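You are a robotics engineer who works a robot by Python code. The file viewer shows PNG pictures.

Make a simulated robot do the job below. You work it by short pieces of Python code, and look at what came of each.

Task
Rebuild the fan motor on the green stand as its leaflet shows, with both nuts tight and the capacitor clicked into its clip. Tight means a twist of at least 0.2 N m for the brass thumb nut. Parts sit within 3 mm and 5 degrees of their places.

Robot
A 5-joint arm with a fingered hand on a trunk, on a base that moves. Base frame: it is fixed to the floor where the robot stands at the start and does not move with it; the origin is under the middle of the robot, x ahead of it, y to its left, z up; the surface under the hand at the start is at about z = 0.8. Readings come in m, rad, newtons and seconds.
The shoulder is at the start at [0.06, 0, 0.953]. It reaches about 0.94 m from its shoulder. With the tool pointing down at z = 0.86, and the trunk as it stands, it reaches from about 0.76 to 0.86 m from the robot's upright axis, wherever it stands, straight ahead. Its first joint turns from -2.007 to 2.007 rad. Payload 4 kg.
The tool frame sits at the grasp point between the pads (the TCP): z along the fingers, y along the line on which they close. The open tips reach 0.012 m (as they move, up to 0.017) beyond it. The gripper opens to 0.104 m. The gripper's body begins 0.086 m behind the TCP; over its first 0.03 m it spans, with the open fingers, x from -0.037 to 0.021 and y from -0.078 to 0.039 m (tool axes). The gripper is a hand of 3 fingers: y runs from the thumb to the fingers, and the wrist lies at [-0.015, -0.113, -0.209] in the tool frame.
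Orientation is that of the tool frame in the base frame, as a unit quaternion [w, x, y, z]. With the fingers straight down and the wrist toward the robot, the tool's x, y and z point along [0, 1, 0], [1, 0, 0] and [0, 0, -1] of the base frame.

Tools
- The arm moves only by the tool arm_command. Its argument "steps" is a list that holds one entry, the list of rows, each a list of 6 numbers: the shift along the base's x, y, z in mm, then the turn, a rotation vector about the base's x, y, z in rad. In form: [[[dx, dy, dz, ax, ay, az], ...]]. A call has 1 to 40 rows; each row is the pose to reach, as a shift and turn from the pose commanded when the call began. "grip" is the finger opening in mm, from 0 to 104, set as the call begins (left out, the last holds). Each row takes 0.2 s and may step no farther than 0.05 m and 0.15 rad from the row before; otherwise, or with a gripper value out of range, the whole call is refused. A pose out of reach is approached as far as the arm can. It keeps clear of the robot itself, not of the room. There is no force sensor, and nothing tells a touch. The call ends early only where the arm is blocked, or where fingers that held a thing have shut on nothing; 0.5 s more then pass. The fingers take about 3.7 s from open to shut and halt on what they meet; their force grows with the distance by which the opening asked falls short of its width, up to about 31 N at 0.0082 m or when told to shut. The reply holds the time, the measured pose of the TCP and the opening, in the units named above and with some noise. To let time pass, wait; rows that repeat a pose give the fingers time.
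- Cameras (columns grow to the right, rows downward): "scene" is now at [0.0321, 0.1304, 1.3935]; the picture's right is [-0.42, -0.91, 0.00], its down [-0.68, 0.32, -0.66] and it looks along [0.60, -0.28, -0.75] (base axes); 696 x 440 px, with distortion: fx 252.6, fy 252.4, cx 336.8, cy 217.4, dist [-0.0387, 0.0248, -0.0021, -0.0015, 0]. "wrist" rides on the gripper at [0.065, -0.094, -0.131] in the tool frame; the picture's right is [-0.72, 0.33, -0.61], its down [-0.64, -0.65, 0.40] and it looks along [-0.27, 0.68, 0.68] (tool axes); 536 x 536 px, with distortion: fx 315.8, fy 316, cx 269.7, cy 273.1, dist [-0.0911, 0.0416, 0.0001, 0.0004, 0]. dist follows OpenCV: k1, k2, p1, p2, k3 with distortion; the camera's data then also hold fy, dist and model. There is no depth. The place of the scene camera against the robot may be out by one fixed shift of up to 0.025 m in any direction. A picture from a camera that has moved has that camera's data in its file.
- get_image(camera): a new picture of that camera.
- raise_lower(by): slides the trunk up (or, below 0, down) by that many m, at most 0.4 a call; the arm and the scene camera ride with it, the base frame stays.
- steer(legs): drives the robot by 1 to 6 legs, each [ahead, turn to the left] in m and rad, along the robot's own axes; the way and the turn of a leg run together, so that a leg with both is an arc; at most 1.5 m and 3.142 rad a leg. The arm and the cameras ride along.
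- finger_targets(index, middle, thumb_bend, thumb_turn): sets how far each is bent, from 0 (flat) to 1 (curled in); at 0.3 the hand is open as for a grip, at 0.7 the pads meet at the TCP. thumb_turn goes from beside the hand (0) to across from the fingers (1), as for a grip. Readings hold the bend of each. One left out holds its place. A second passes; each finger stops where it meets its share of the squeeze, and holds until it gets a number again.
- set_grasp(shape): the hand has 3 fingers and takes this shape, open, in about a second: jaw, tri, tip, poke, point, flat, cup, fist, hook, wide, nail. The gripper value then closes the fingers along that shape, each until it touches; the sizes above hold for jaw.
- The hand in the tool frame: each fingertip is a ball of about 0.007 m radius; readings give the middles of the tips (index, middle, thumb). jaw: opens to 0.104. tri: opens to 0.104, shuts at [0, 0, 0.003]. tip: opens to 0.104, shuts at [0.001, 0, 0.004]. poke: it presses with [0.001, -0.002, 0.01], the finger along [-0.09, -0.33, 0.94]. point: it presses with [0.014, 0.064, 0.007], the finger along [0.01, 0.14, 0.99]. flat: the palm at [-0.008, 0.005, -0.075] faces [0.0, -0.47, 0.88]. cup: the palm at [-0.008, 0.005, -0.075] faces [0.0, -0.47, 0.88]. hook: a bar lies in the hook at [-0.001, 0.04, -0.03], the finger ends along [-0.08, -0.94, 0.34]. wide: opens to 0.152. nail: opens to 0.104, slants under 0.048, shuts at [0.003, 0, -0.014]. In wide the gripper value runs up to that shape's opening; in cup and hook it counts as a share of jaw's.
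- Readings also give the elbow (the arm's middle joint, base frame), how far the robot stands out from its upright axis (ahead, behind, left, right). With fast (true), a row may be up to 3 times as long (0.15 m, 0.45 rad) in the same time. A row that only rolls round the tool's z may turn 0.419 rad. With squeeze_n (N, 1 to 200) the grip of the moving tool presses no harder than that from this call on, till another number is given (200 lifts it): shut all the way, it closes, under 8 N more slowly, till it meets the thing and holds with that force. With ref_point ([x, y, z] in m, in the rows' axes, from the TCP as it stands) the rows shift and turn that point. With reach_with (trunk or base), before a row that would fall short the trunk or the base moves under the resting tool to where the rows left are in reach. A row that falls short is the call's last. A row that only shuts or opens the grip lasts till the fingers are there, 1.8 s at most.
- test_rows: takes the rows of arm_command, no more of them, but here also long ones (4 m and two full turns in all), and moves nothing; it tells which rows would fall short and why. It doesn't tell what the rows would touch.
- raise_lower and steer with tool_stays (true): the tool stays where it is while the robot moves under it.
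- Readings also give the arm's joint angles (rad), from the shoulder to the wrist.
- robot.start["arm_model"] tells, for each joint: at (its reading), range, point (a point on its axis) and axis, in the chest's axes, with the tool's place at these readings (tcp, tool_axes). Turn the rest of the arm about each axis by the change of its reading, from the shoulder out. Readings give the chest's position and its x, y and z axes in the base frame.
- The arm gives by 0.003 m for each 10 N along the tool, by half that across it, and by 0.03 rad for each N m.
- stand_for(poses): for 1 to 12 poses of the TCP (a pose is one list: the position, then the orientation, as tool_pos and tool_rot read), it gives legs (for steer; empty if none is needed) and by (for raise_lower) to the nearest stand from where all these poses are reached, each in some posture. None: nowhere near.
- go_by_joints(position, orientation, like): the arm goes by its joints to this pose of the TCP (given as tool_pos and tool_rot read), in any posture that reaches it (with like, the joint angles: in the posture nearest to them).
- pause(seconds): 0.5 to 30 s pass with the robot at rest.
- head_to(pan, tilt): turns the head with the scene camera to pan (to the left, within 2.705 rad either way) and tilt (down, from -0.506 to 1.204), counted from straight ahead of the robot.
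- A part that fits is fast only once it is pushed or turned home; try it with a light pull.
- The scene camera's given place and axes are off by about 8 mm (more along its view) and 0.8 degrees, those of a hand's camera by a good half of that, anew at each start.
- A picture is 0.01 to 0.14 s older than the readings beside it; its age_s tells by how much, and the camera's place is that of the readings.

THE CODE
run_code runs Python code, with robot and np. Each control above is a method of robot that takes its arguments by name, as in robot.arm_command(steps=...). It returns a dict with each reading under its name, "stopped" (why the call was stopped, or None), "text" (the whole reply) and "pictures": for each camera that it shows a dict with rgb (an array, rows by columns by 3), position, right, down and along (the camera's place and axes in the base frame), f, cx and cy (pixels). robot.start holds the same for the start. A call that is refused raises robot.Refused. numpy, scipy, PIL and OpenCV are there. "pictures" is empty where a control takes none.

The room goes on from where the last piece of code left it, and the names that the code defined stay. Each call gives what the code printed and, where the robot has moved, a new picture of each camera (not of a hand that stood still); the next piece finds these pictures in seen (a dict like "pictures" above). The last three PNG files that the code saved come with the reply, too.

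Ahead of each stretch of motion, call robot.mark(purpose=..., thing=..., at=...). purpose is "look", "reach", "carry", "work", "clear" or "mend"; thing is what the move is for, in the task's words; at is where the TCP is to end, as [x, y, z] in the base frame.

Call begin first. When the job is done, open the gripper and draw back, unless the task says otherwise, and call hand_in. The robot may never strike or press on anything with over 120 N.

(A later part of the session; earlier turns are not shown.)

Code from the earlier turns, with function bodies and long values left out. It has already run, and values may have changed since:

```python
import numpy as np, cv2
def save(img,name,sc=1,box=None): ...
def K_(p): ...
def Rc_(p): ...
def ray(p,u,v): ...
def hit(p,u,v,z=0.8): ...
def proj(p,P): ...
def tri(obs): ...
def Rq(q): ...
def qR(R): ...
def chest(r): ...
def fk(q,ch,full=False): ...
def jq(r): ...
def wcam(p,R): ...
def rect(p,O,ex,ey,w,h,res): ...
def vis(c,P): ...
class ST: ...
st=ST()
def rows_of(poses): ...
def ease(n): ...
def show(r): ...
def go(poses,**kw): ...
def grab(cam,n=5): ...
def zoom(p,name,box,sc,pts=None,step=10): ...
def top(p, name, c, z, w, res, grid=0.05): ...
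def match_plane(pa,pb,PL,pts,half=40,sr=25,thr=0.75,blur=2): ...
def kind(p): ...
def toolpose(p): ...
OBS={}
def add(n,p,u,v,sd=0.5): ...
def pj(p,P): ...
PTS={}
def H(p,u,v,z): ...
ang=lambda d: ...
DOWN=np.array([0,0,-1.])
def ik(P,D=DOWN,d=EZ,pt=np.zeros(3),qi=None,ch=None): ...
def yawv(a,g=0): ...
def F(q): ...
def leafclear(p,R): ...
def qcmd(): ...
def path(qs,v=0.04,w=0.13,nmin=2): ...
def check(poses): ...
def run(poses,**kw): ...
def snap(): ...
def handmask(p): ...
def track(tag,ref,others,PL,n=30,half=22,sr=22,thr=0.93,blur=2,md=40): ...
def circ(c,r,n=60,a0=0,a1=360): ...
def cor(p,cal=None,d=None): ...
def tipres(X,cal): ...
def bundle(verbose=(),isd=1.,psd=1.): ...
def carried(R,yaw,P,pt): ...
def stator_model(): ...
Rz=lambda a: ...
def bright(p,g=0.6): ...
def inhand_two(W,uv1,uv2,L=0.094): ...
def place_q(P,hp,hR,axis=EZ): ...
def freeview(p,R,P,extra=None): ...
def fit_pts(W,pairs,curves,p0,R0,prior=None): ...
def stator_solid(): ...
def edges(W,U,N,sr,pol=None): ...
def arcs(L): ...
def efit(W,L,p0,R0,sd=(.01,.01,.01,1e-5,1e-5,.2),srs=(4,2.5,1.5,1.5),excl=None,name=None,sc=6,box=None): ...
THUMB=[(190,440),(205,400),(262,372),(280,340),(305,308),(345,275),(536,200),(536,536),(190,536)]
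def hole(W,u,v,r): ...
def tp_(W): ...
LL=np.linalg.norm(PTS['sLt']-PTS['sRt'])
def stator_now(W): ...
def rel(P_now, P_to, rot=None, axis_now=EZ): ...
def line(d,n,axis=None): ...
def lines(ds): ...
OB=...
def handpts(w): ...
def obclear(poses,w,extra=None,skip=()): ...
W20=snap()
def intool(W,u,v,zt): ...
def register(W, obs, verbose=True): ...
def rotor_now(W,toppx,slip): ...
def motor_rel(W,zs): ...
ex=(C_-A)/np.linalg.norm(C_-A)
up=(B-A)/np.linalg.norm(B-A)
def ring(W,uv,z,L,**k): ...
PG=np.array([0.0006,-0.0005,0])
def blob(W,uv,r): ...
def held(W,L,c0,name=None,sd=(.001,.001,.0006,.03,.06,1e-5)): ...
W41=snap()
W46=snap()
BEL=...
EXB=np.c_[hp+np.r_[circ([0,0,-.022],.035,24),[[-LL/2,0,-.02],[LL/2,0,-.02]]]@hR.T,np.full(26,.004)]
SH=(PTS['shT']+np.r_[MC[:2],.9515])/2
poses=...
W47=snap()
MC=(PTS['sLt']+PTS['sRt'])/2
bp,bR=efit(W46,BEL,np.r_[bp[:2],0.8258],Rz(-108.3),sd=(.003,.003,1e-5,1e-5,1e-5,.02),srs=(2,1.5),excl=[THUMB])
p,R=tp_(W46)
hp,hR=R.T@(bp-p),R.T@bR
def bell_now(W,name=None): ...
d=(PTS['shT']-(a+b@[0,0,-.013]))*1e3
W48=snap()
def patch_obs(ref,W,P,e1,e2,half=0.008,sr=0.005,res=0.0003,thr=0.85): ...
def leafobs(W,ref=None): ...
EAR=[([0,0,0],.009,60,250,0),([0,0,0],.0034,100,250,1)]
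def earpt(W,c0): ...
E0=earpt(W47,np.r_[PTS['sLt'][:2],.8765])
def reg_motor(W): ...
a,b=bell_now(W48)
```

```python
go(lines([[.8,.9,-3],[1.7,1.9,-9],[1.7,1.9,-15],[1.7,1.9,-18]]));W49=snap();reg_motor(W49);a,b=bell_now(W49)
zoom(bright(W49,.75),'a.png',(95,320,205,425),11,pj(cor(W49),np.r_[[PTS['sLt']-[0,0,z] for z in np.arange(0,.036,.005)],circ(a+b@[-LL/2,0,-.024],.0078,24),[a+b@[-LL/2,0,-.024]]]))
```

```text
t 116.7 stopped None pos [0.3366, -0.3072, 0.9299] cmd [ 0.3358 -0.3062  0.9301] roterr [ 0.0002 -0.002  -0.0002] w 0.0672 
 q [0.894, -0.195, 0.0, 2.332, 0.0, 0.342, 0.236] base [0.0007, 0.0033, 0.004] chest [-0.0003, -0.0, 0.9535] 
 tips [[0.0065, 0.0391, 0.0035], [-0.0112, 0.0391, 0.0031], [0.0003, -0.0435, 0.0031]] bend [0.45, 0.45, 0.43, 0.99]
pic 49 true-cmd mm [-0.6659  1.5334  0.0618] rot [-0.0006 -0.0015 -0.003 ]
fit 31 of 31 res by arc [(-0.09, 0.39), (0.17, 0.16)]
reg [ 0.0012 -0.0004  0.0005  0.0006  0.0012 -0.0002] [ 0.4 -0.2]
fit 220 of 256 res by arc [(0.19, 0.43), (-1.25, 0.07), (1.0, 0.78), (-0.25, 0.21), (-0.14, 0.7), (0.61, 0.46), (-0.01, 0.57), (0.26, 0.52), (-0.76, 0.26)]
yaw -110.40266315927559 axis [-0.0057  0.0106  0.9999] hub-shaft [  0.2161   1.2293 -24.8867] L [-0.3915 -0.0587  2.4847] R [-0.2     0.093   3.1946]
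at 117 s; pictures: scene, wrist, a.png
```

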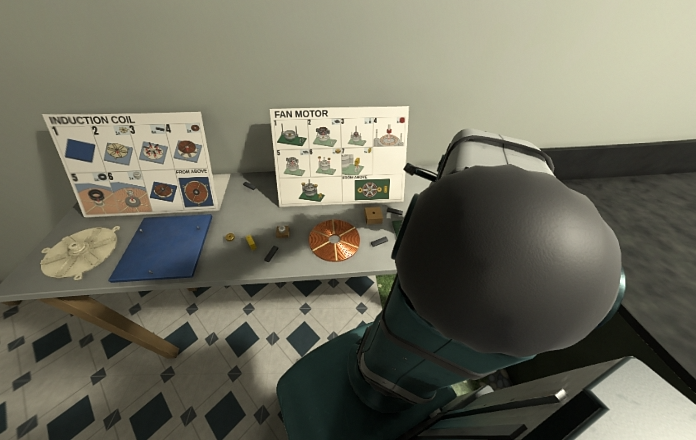

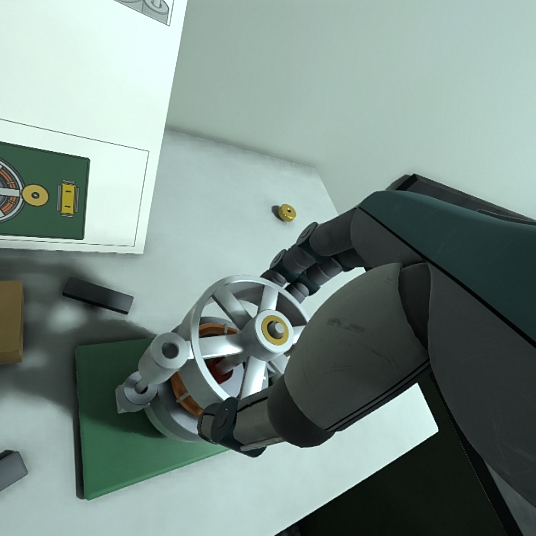

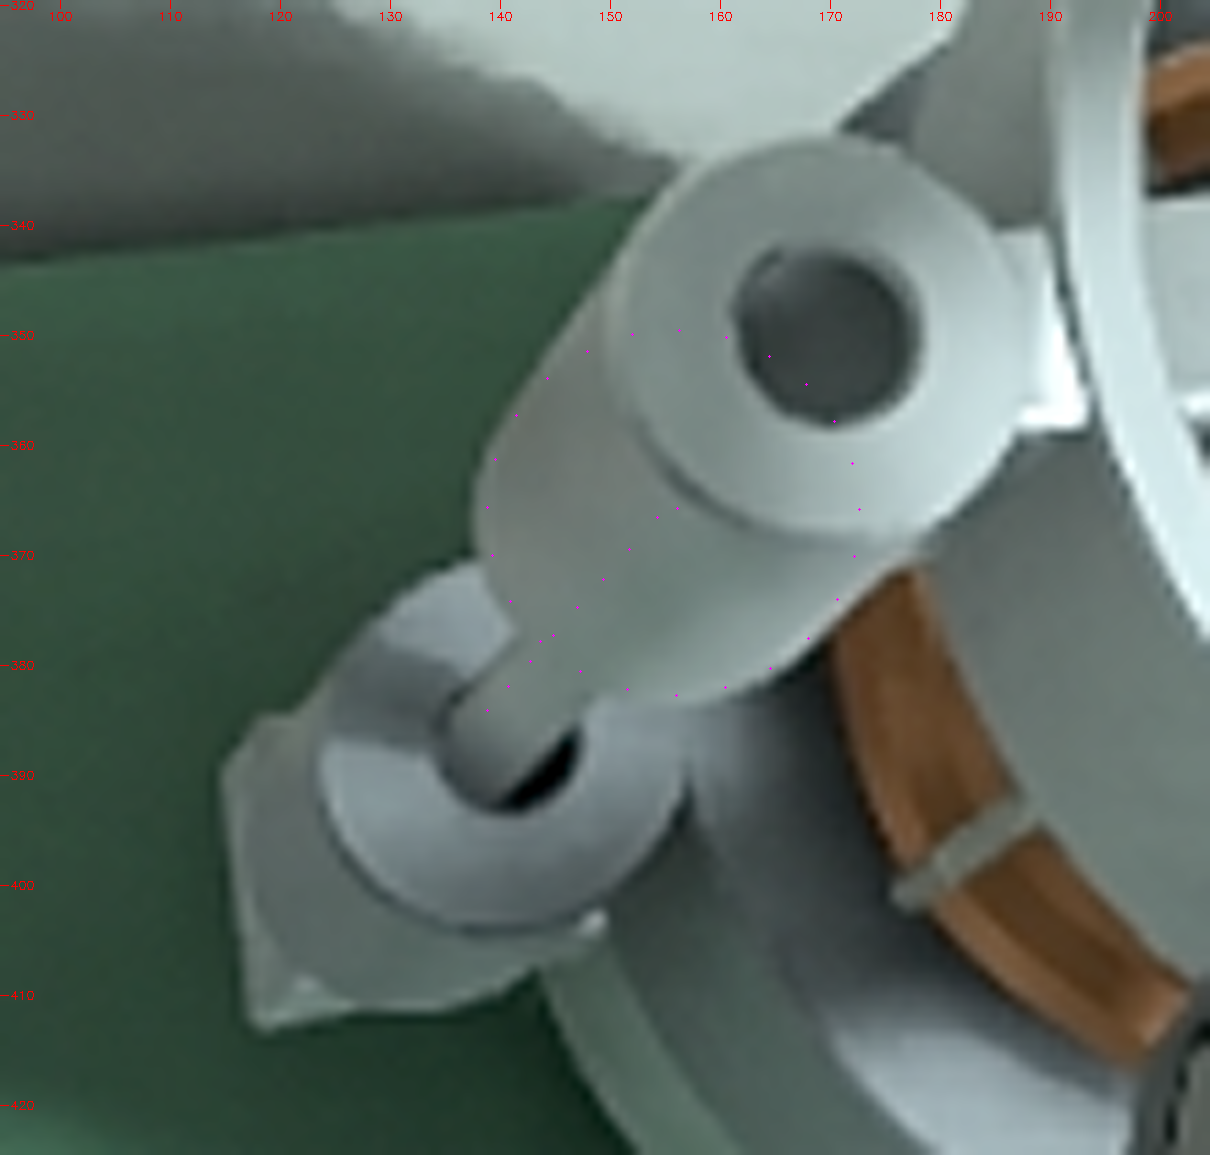

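```python
go(lines([[0,0,-1.5],[0,0,-3.5],[0,0,-6],[0,0,-9]]));W50=snap();a,b=bell_now(W50)
df=np.abs(cv2.phaseCorrelate(*[cv2.cvtColor(W['rgb'][328:372,148:192],cv2.COLOR_RGB2GRAY).astype('f') for W in(W49,W50)])[0]);print('ear shift px',df)
if abs(st.r['tool_pos'][2]-st.p[2])<0.002 and df.max()<2.5:
    go(line([0,0,-0.0295],7));W51=snap();a,b=bell_now(W51);print(a)
    zoom(bright(W51,.75),'a.png',(100,250,340,460),5.5)
else: zoom(bright(W50,.75),'a.png',(100,250,340,460),5.5)
```

```text
t 117.9 stopped None pos [0.336, -0.3054, 0.9206] cmd [ 0.3358 -0.3062  0.9211] roterr [ 0.0023 -0.0015 -0.002 ] w 0.067 
 q [0.894, -0.18, 0.0, 2.347, 0.0, 0.312, 0.236] base [0.0007, 0.0033, 0.004] chest [-0.0002, -0.0001, 0.9535] 
 tips [[0.0053, 0.0392, 0.004], [-0.0113, 0.0399, 0.0045], [0.0003, -0.0435, 0.0031]] bend [0.45, 0.45, 0.43, 0.99]
pic 50 true-cmd mm [ 0.4793 -0.4529  0.9771] rot [ 0.003  -0.0012 -0.0021]
fit 187 of 256 res by arc [(0.28, 0.39), (0.03, 0.0), (0.85, 0.75), (-0.63, 0.16), (0.0, 0.65), (0.17, 0.46), (0.07, 0.48), (-0.15, 0.7), (-0.69, 0.48)]
yaw -110.76401667129142 axis [-0.0078 -0.0023  1.    ] hub-shaft [  1.52     0.3211 -33.5491] L [ 1.2117 -0.9283 -5.5793] R [ 0.8513 -0.5712 -6.067 ]
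ear shift px [1.7135 0.7035]
t 119.6 stopped None pos [0.336, -0.3067, 0.8911] cmd [ 0.3358 -0.3062  0.8916] roterr [ 0.0002 -0.002  -0.0003] w 0.067 
 q [0.894, -0.127, 0.0, 2.393, 0.0, 0.213, 0.236] base [0.0007, 0.0033, 0.004] chest [-0.0003, -0.0001, 0.9535] 
 tips [[0.005, 0.0399, 0.0031], [-0.0113, 0.0399, 0.0045], [0.0003, -0.0435, 0.0031]] bend [0.45, 0.45, 0.43, 0.99]
pic 51 true-cmd mm [0.8007 1.4873 1.4418] rot [ 0.0005 -0.0006 -0.0031]
fit 132 of 256 res by arc [(0.17, 0.45), None, (-0.51, 0.49), None, (-0.13, 0.63), (-0.7, 0.81), (-0.11, 0.55), (-0.32, 0.71), (-0.65, 0.3)]
yaw -110.55095281630695 axis [-0.0017  0.0062  1.    ] hub-shaft [  2.0738   1.9672 -62.586 ] L [  1.5355   0.6854 -35.0899] R [  1.5      0.9202 -34.6307]
[ 0.3356 -0.3046  0.901 ]
at 120 s; pictures: scene, wrist, a.png
```

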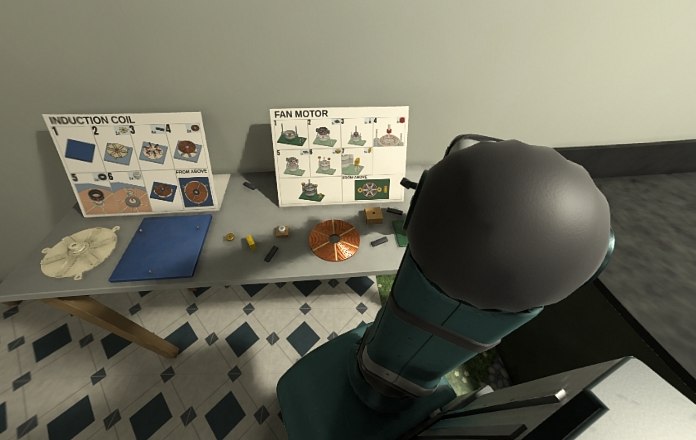

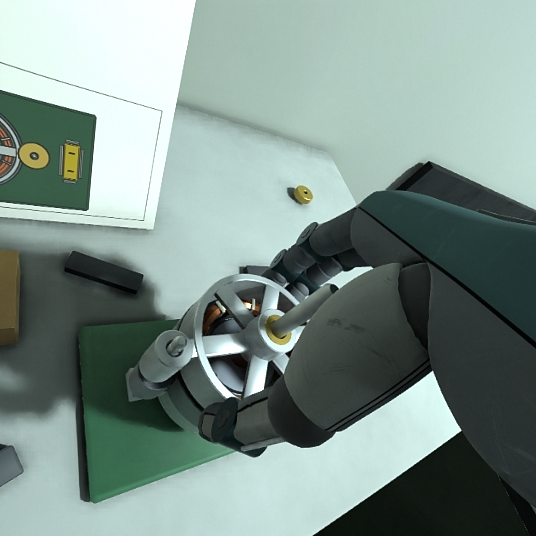

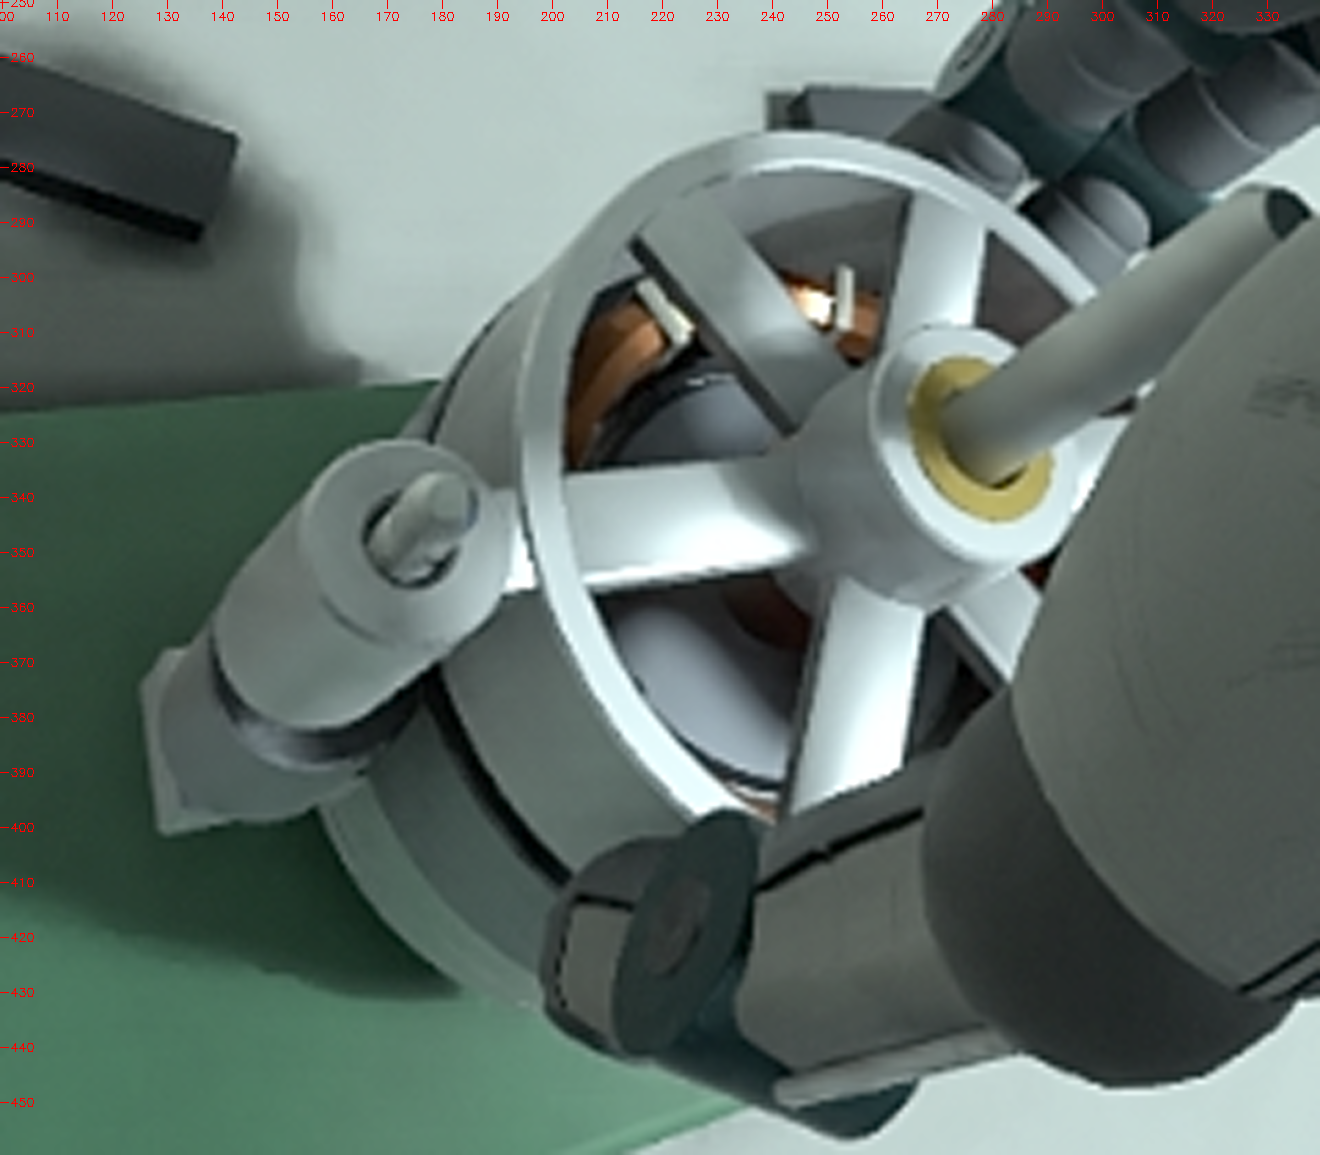

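```python
go(lines([[-.3,0,-2]]))
robot.mark(purpose='clear',thing='top bell',at=(st.p+[0,0,0.08]).tolist())
go([(st.p,st.R)],grip=84);W52=snap()
zoom(bright(W52,.75),'a.png',(100,250,340,460),5.5)
```

```text
t 120.3 stopped None pos [0.3345, -0.3058, 0.8885] cmd [ 0.3355 -0.3062  0.8896] roterr [-0.0002  0.0001 -0.0023] w 0.0699 
 q [0.894, -0.126, 0.0, 2.398, 0.0, 0.206, 0.234] base [0.0007, 0.0033, 0.004] chest [-0.0003, -0.0001, 0.9535] 
 tips [[0.0061, 0.0398, 0.0035], [-0.0113, 0.0399, 0.0045], [0.0001, -0.0434, 0.0047]] bend [0.45, 0.45, 0.42, 0.99]
t 121.2 stopped None pos [0.3345, -0.3057, 0.8884] cmd [ 0.3355 -0.3062  0.8896] roterr [ 0.0003 -0.0019 -0.0018] w 0.0856 
 q [0.894, -0.126, 0.0, 2.396, 0.0, 0.206, 0.236] base [0.0007, 0.0033, 0.004] chest [-0.0003, -0.0, 0.9535] 
 tips [[0.0069, 0.0495, 0.0035], [-0.0115, 0.0493, 0.003], [-0.0003, -0.0503, 0.0036]] bend [0.38, 0.38, 0.36, 0.98]
pic 52 true-cmd mm [-1.5042  0.6797  0.1721] rot [ 0.0012 -0.0021 -0.0047]
at 121 s; pictures: scene, wrist, a.png
```

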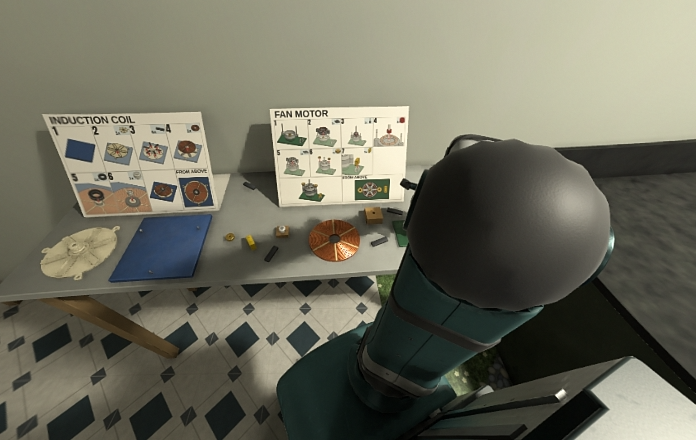

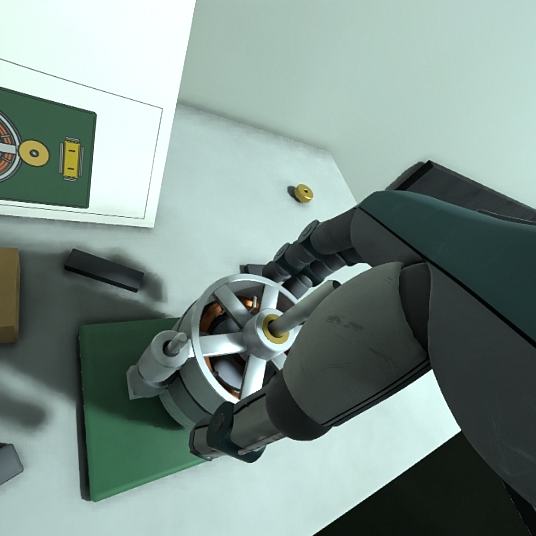

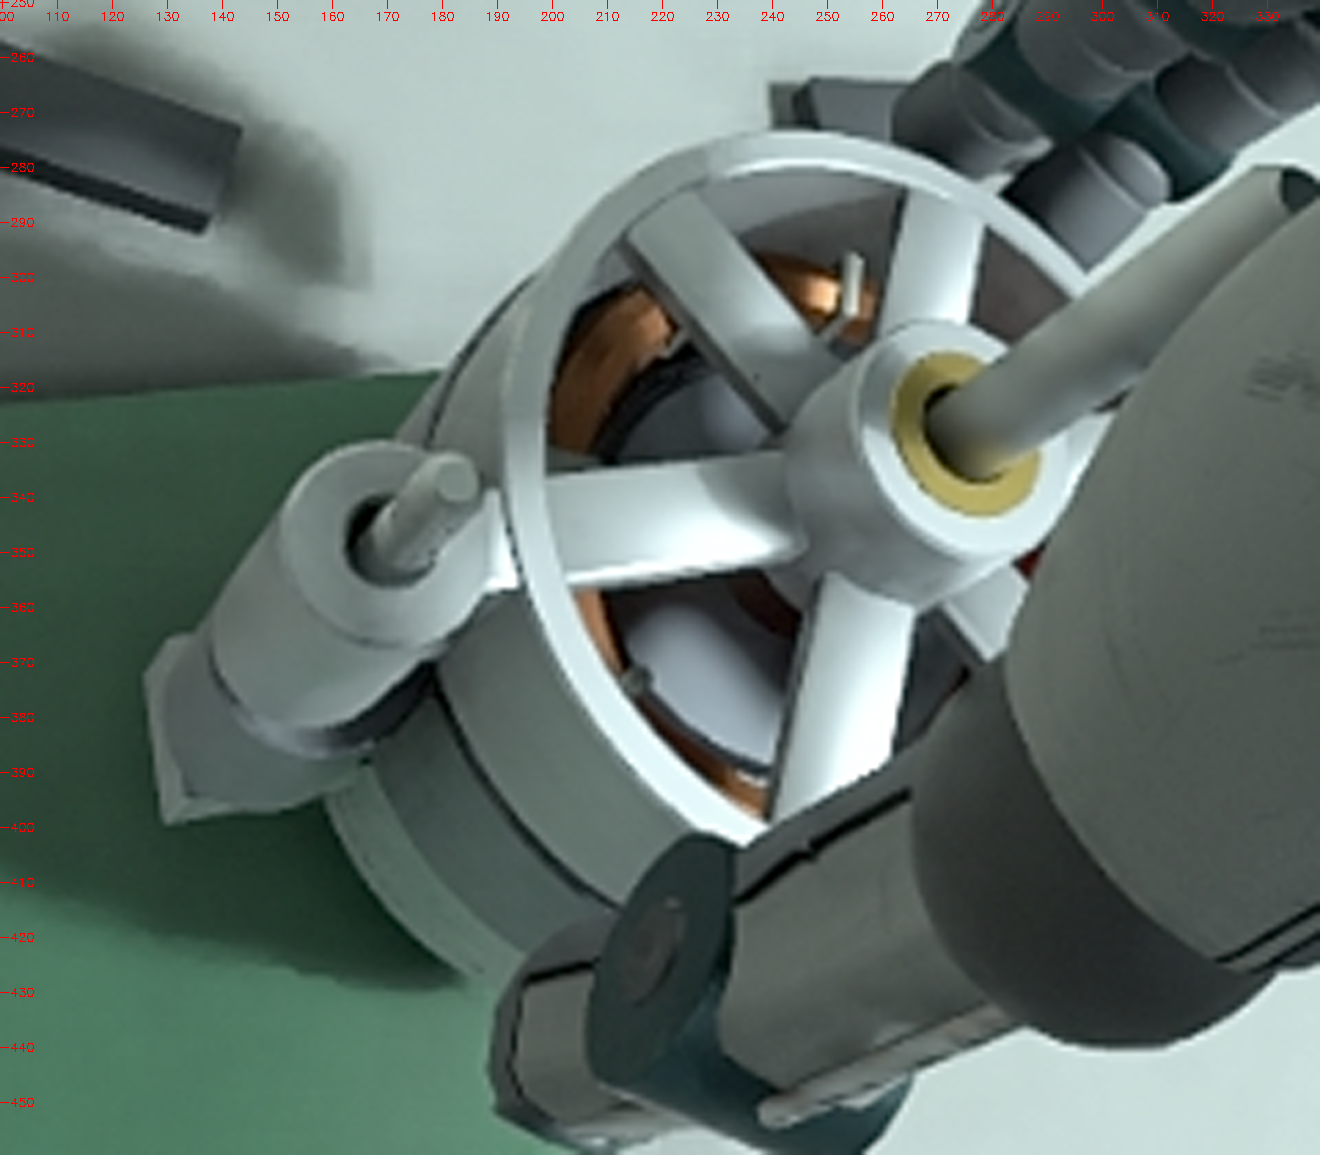

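```python
OB.update(motor=(*MC[:2],.038,.897),hub=(*MC[:2],.011,.911),eL=(*PTS['sLt'][:2],.009,.900),eR=(*PTS['sRt'][:2],.009,.900),sL=(*PTS['sLt'][:2],.0025,.912),sR=(*PTS['sRt'][:2],.0025,.912),shaft=(*MC[:2],.004,.952))
N2=PTS['nut2'].copy();d=st.R.T@DOWN
poses=path([ik(st.p+[0,0,0.05],DOWN,d,qi=qcmd()),ik([0.347,-0.33,0.972]),ik([0.40,-0.44,0.955]),ik([N2[0]-0.012,N2[1]+0.008,0.862])],v=0.035);obclear(poses,85)
_p,_R=st.p,st.R;st.p,st.R=poses[2];c=obclear(poses[3:],85);st.p,st.R=_p,_R;assert c>0.004
robot.mark(purpose='reach',thing='brass thumb nut',at=[float(N2[0]),float(N2[1]),0.812])
run(poses);r=robot.set_grasp(shape='tip');st.r=r;W53=snap()
NT=[([0,0,0],.0028,0,360,1),([0,0,0],.0121,-170,-10,0)]
uv=pj(cor(W53),N2)[0];uv2=ring(W53,hole(W53,*uv,8),.813,NT,name='a.png',box=(int(uv[0])-40,int(uv[1])-40,int(uv[0])+40,int(uv[1])+40));print(uv,uv2,H(W53,*uv2,.8125))
```

```text
obstacle clearance (0.0025, 'motor', 0)
obstacle clearance (0.0147, 'shaft', 2)
15 rows; every row is in reach ; leaflet clearance 0.083 minz 0.862
t 124.7 stopped None pos [0.4494, -0.547, 0.8625] cmd [ 0.4496 -0.5476  0.862 ] roterr [ 0.0044 -0.0007 -0.0041] w 0.0853 
 q [0.976, 0.623, 0.0, 1.443, 0.0, 0.431, 0.003] base [0.0007, 0.0033, 0.004] chest [-0.0003, -0.0001, 0.9535] 
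 tips [[0.0069, 0.0495, 0.0035], [-0.0115, 0.0493, 0.003], [-0.0003, -0.0503, 0.0036]] bend [0.38, 0.38, 0.37, 0.98]
pic 53 true-cmd mm [-0.4341  0.006   1.2611] rot [ 0.0021 -0.0016 -0.0044]
fit 42 of 42 res by arc [(0.23, 0.46), (0.23, 0.22)]
[212.0297 336.8936] [214.4009 334.6317] [ 0.4625 -0.5594  0.8125]
at 126 s; pictures: scene, wrist, a.png
```

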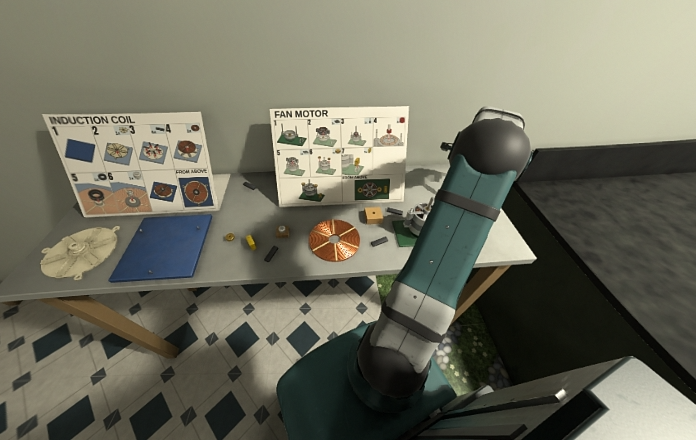

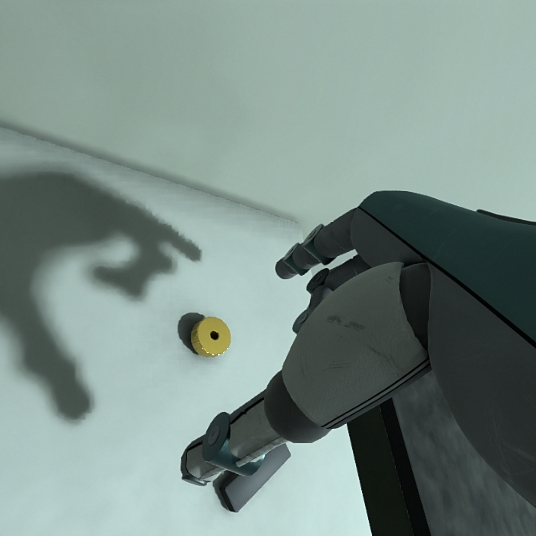

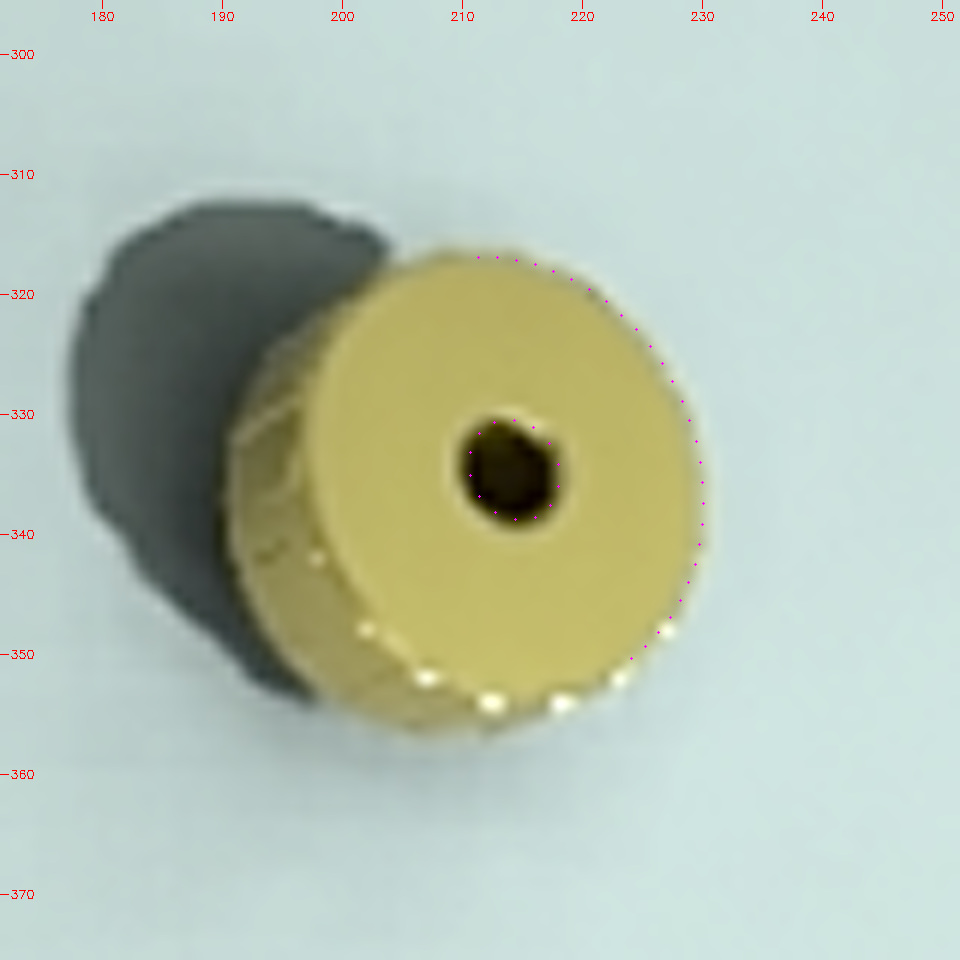

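```python
G=np.array([0.4628,-0.5594,0.8115])
poses=path([ik(G+[-0.002,0.002,0.02],pt=PG),ik(G,pt=PG)],v=0.009)
run(poses,grip=35);W54=snap()
NTH=[([0,0,0],.0029,0,360,1),([0,0,0],.0122,-30,120,0),([0,0,-.010],.0122,170,260,0)]
def nut_flat(W,z,name=None):
    p,R=tp_(W);c0=p+R@[0,0,0];c0=H(W,*hole(W,254,340,9),z);c,_=efit(W,NTH,c0,Rz(ang(R[:,1])-90),sd=(.002,.002,1e-5,1e-5,1e-5,1e-5),srs=(3,2,1.5),name=name,box=(205,295,305,395));print('nut',c,'in tool',R.T@(c-p));return R.T@(c-p)
t_=nut_flat(W54,.812,'a.png')
```

```text
10 rows; every row is in reach ; leaflet clearance 0.066 minz 0.8115
t 130.8 stopped None pos [0.4625, -0.5601, 0.8132] cmd [ 0.4626 -0.5602  0.8115] roterr [-0.     -0.     -0.0008] w 0.0361 
 q [0.969, 0.738, 0.0, 1.396, 0.0, 0.361, 0.002] base [0.0007, 0.0033, 0.004] chest [-0.0003, -0.0, 0.9535] 
 tips [[-0.0001, 0.0246, 0.0048], [-0.0091, -0.0046, -0.0471], [-0.0001, -0.0249, 0.003]] bend [0.56, 0.93, 0.57, 1.0]
pic 54 true-cmd mm [0.4902 0.5251 1.2686] rot [ 0.002  -0.0022 -0.0018]
fit 56 of 56 res by arc [(0.25, 0.36), (0.25, 0.21), (0.0, 0.25)]
nut [ 0.4626 -0.559   0.812 ] in tool [-0.0001 -0.0008  0.0008]
at 131 s; pictures: scene, wrist, a.png
```

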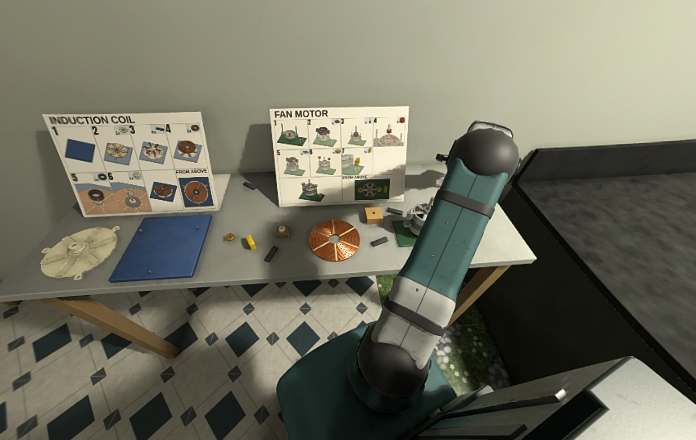

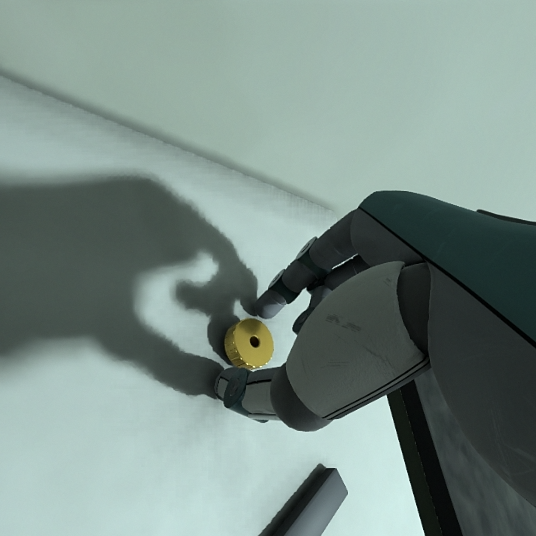

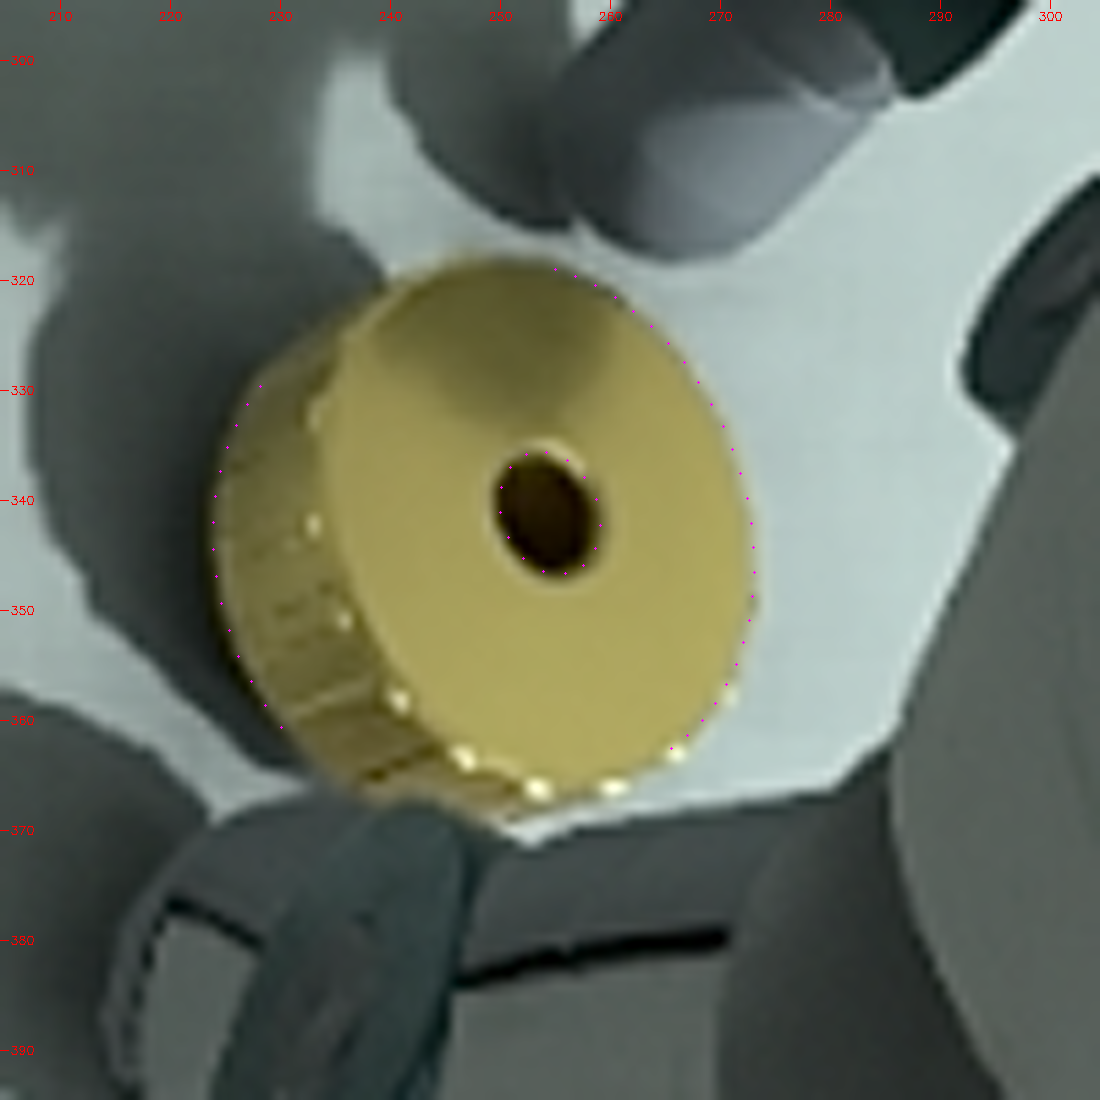

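```python
go(lines([[0,0,-1.2],[0,0,-1.2]]),grip=17,squeeze_n=5);W55=snap();t_=nut_flat(W55,.8118)
assert 0.020<st.r['width']<0.0255
SR=PTS['sRt'].copy();NB=t_+[0,0,0.010]
robot.mark(purpose='carry',thing='brass thumb nut',at=[float(SR[0]),float(SR[1]),0.913])
poses=path([ik(st.p+[0,0,0.02]),ik([0.385,-0.455,0.915]),ik(SR+[0.006,-0.012,0.022],pt=NB),ik(SR+[-0.0,0,0.017],pt=NB)],v=0.028);assert obclear(poses,24)>0.003
run(poses);W56=snap()
zoom(bright(W56,.8),'a.png',(90,290,300,420),7,pj(cor(W56),[PTS['sLt'],SR,[*MC[:2],.951]]))
save(np.hstack([bright(W55,.75)['rgb'][300:390,200:300],bright(W56,.75)['rgb'][300:390,200:300]]),'b.png',7)
```

```text
t 131.7 stopped None pos [0.4626, -0.5604, 0.8133] cmd [ 0.4626 -0.5602  0.8103] roterr [-0.0019 -0.0006 -0.0005] w 0.0222 
 q [0.969, 0.738, 0.0, 1.396, 0.0, 0.36, 0.002] base [0.0007, 0.0033, 0.004] chest [-0.0003, -0.0, 0.9535] 
 tips [[-0.0002, 0.0169, 0.0049], [-0.0091, -0.0046, -0.0471], [-0.0002, -0.0192, 0.003]] bend [0.61, 0.93, 0.61, 1.0]
pic 55 true-cmd mm [0.5164 0.2281 2.6387] rot [ 0.0005 -0.0035 -0.0019]
fit 55 of 56 res by arc [(0.24, 0.33), (0.24, 0.26), (0.02, 0.35)]
nut [ 0.4636 -0.5604  0.8118] in tool [0.0001 0.0007 0.0011]
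obstacle clearance (0.0216, 'sR', 13)
15 rows; every row is in reach ; leaflet clearance 0.067 minz 0.8147
t 135.2 stopped None pos [0.3157, -0.3487, 0.9408] cmd [ 0.3173 -0.3489  0.94  ] roterr [ 0.0006 -0.0019 -0.0047] w 0.0212 
 q [0.972, -0.131, 0.0, 2.227, 0.0, 0.398, 0.003] base [0.0007, 0.0033, 0.004] chest [-0.0003, -0.0, 0.9535] 
 tips [[0.0008, 0.0169, 0.0037], [-0.0087, -0.0025, -0.0568], [-0.0002, -0.0192, 0.003]] bend [0.62, 1.0, 0.62, 1.0]
pic 56 true-cmd mm [-0.6741  1.8153  0.0082] rot [ 0.0001 -0.0031 -0.0053]
at 135 s; pictures: scene, wrist, a.png, b.png
```

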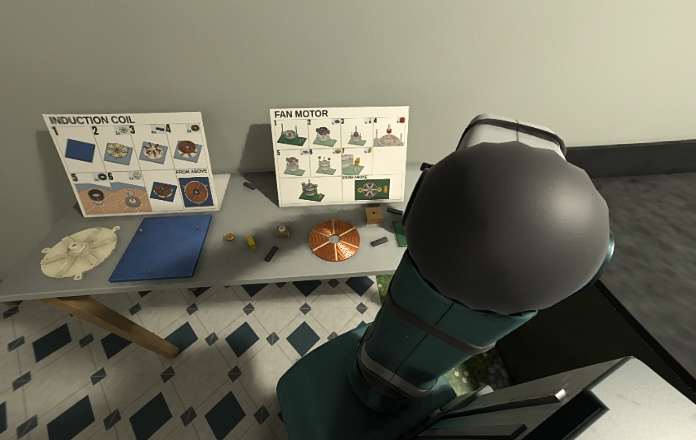

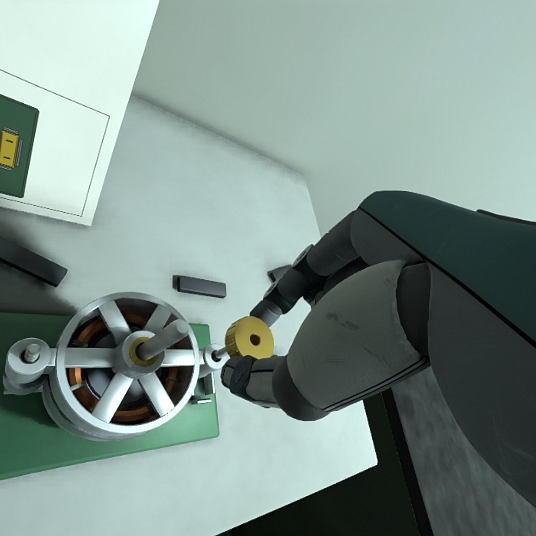

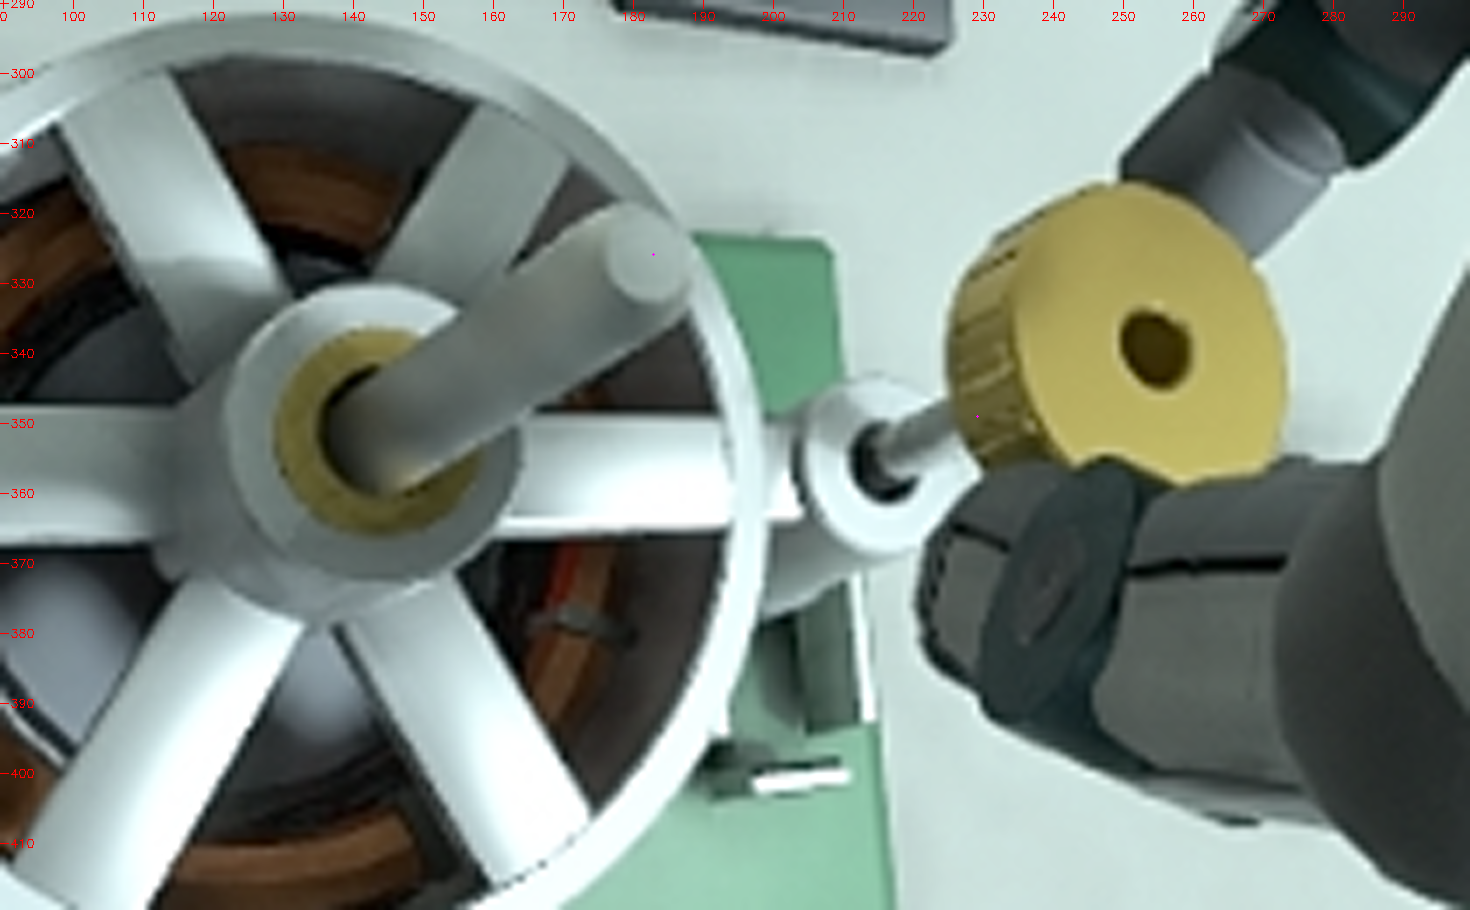

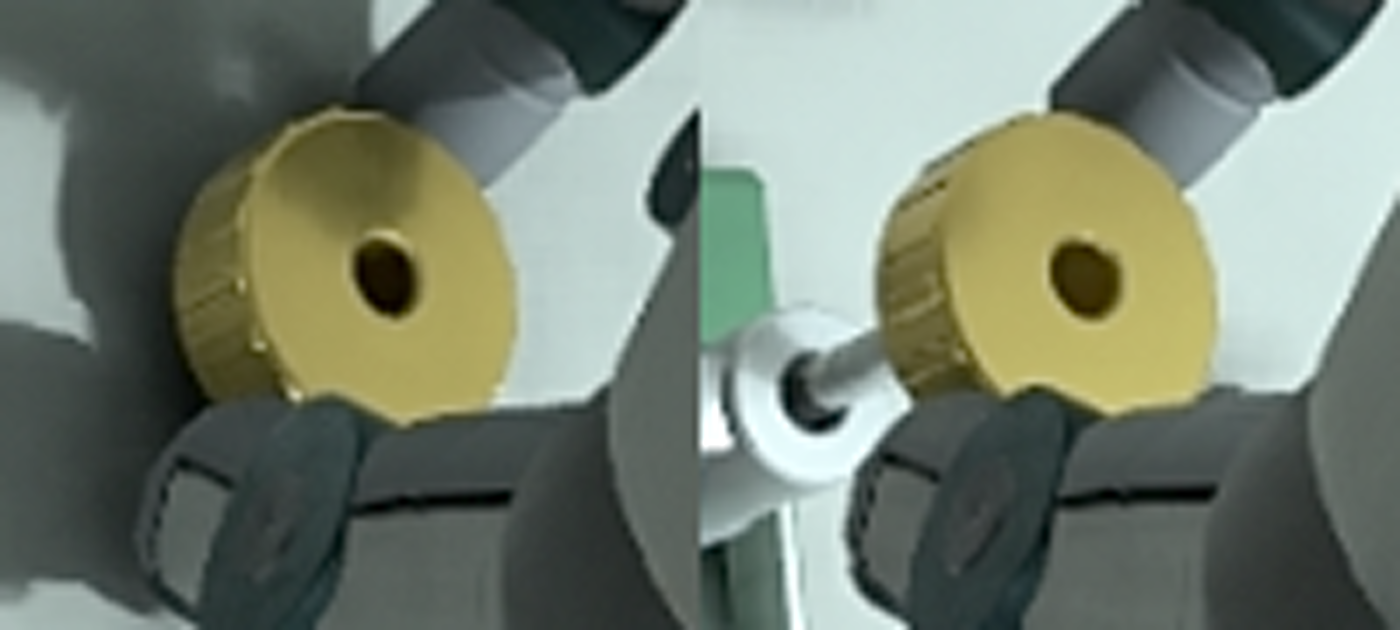

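```python
zoom(W56,'a.png',(0,325,70,385),14,pj(cor(W56),[PTS['sLt']]),step=5);print(pj(cor(W56),[PTS['sLt'],PTS['C']]))
zoom(W56,'b.png',(70,200,120,240),14,pj(cor(W56),[PTS['C']]),step=5)
zoom(W56,'c.png',(195,325,255,375),18,pj(cor(W56),[SR-[0,0,z] for z in np.arange(0,.02,.004)]),step=5)
```

```text
[[ 36.5082 347.8738]
 [ 91.951  225.2932]]
at 135 s; pictures: a.png, b.png, c.png
```

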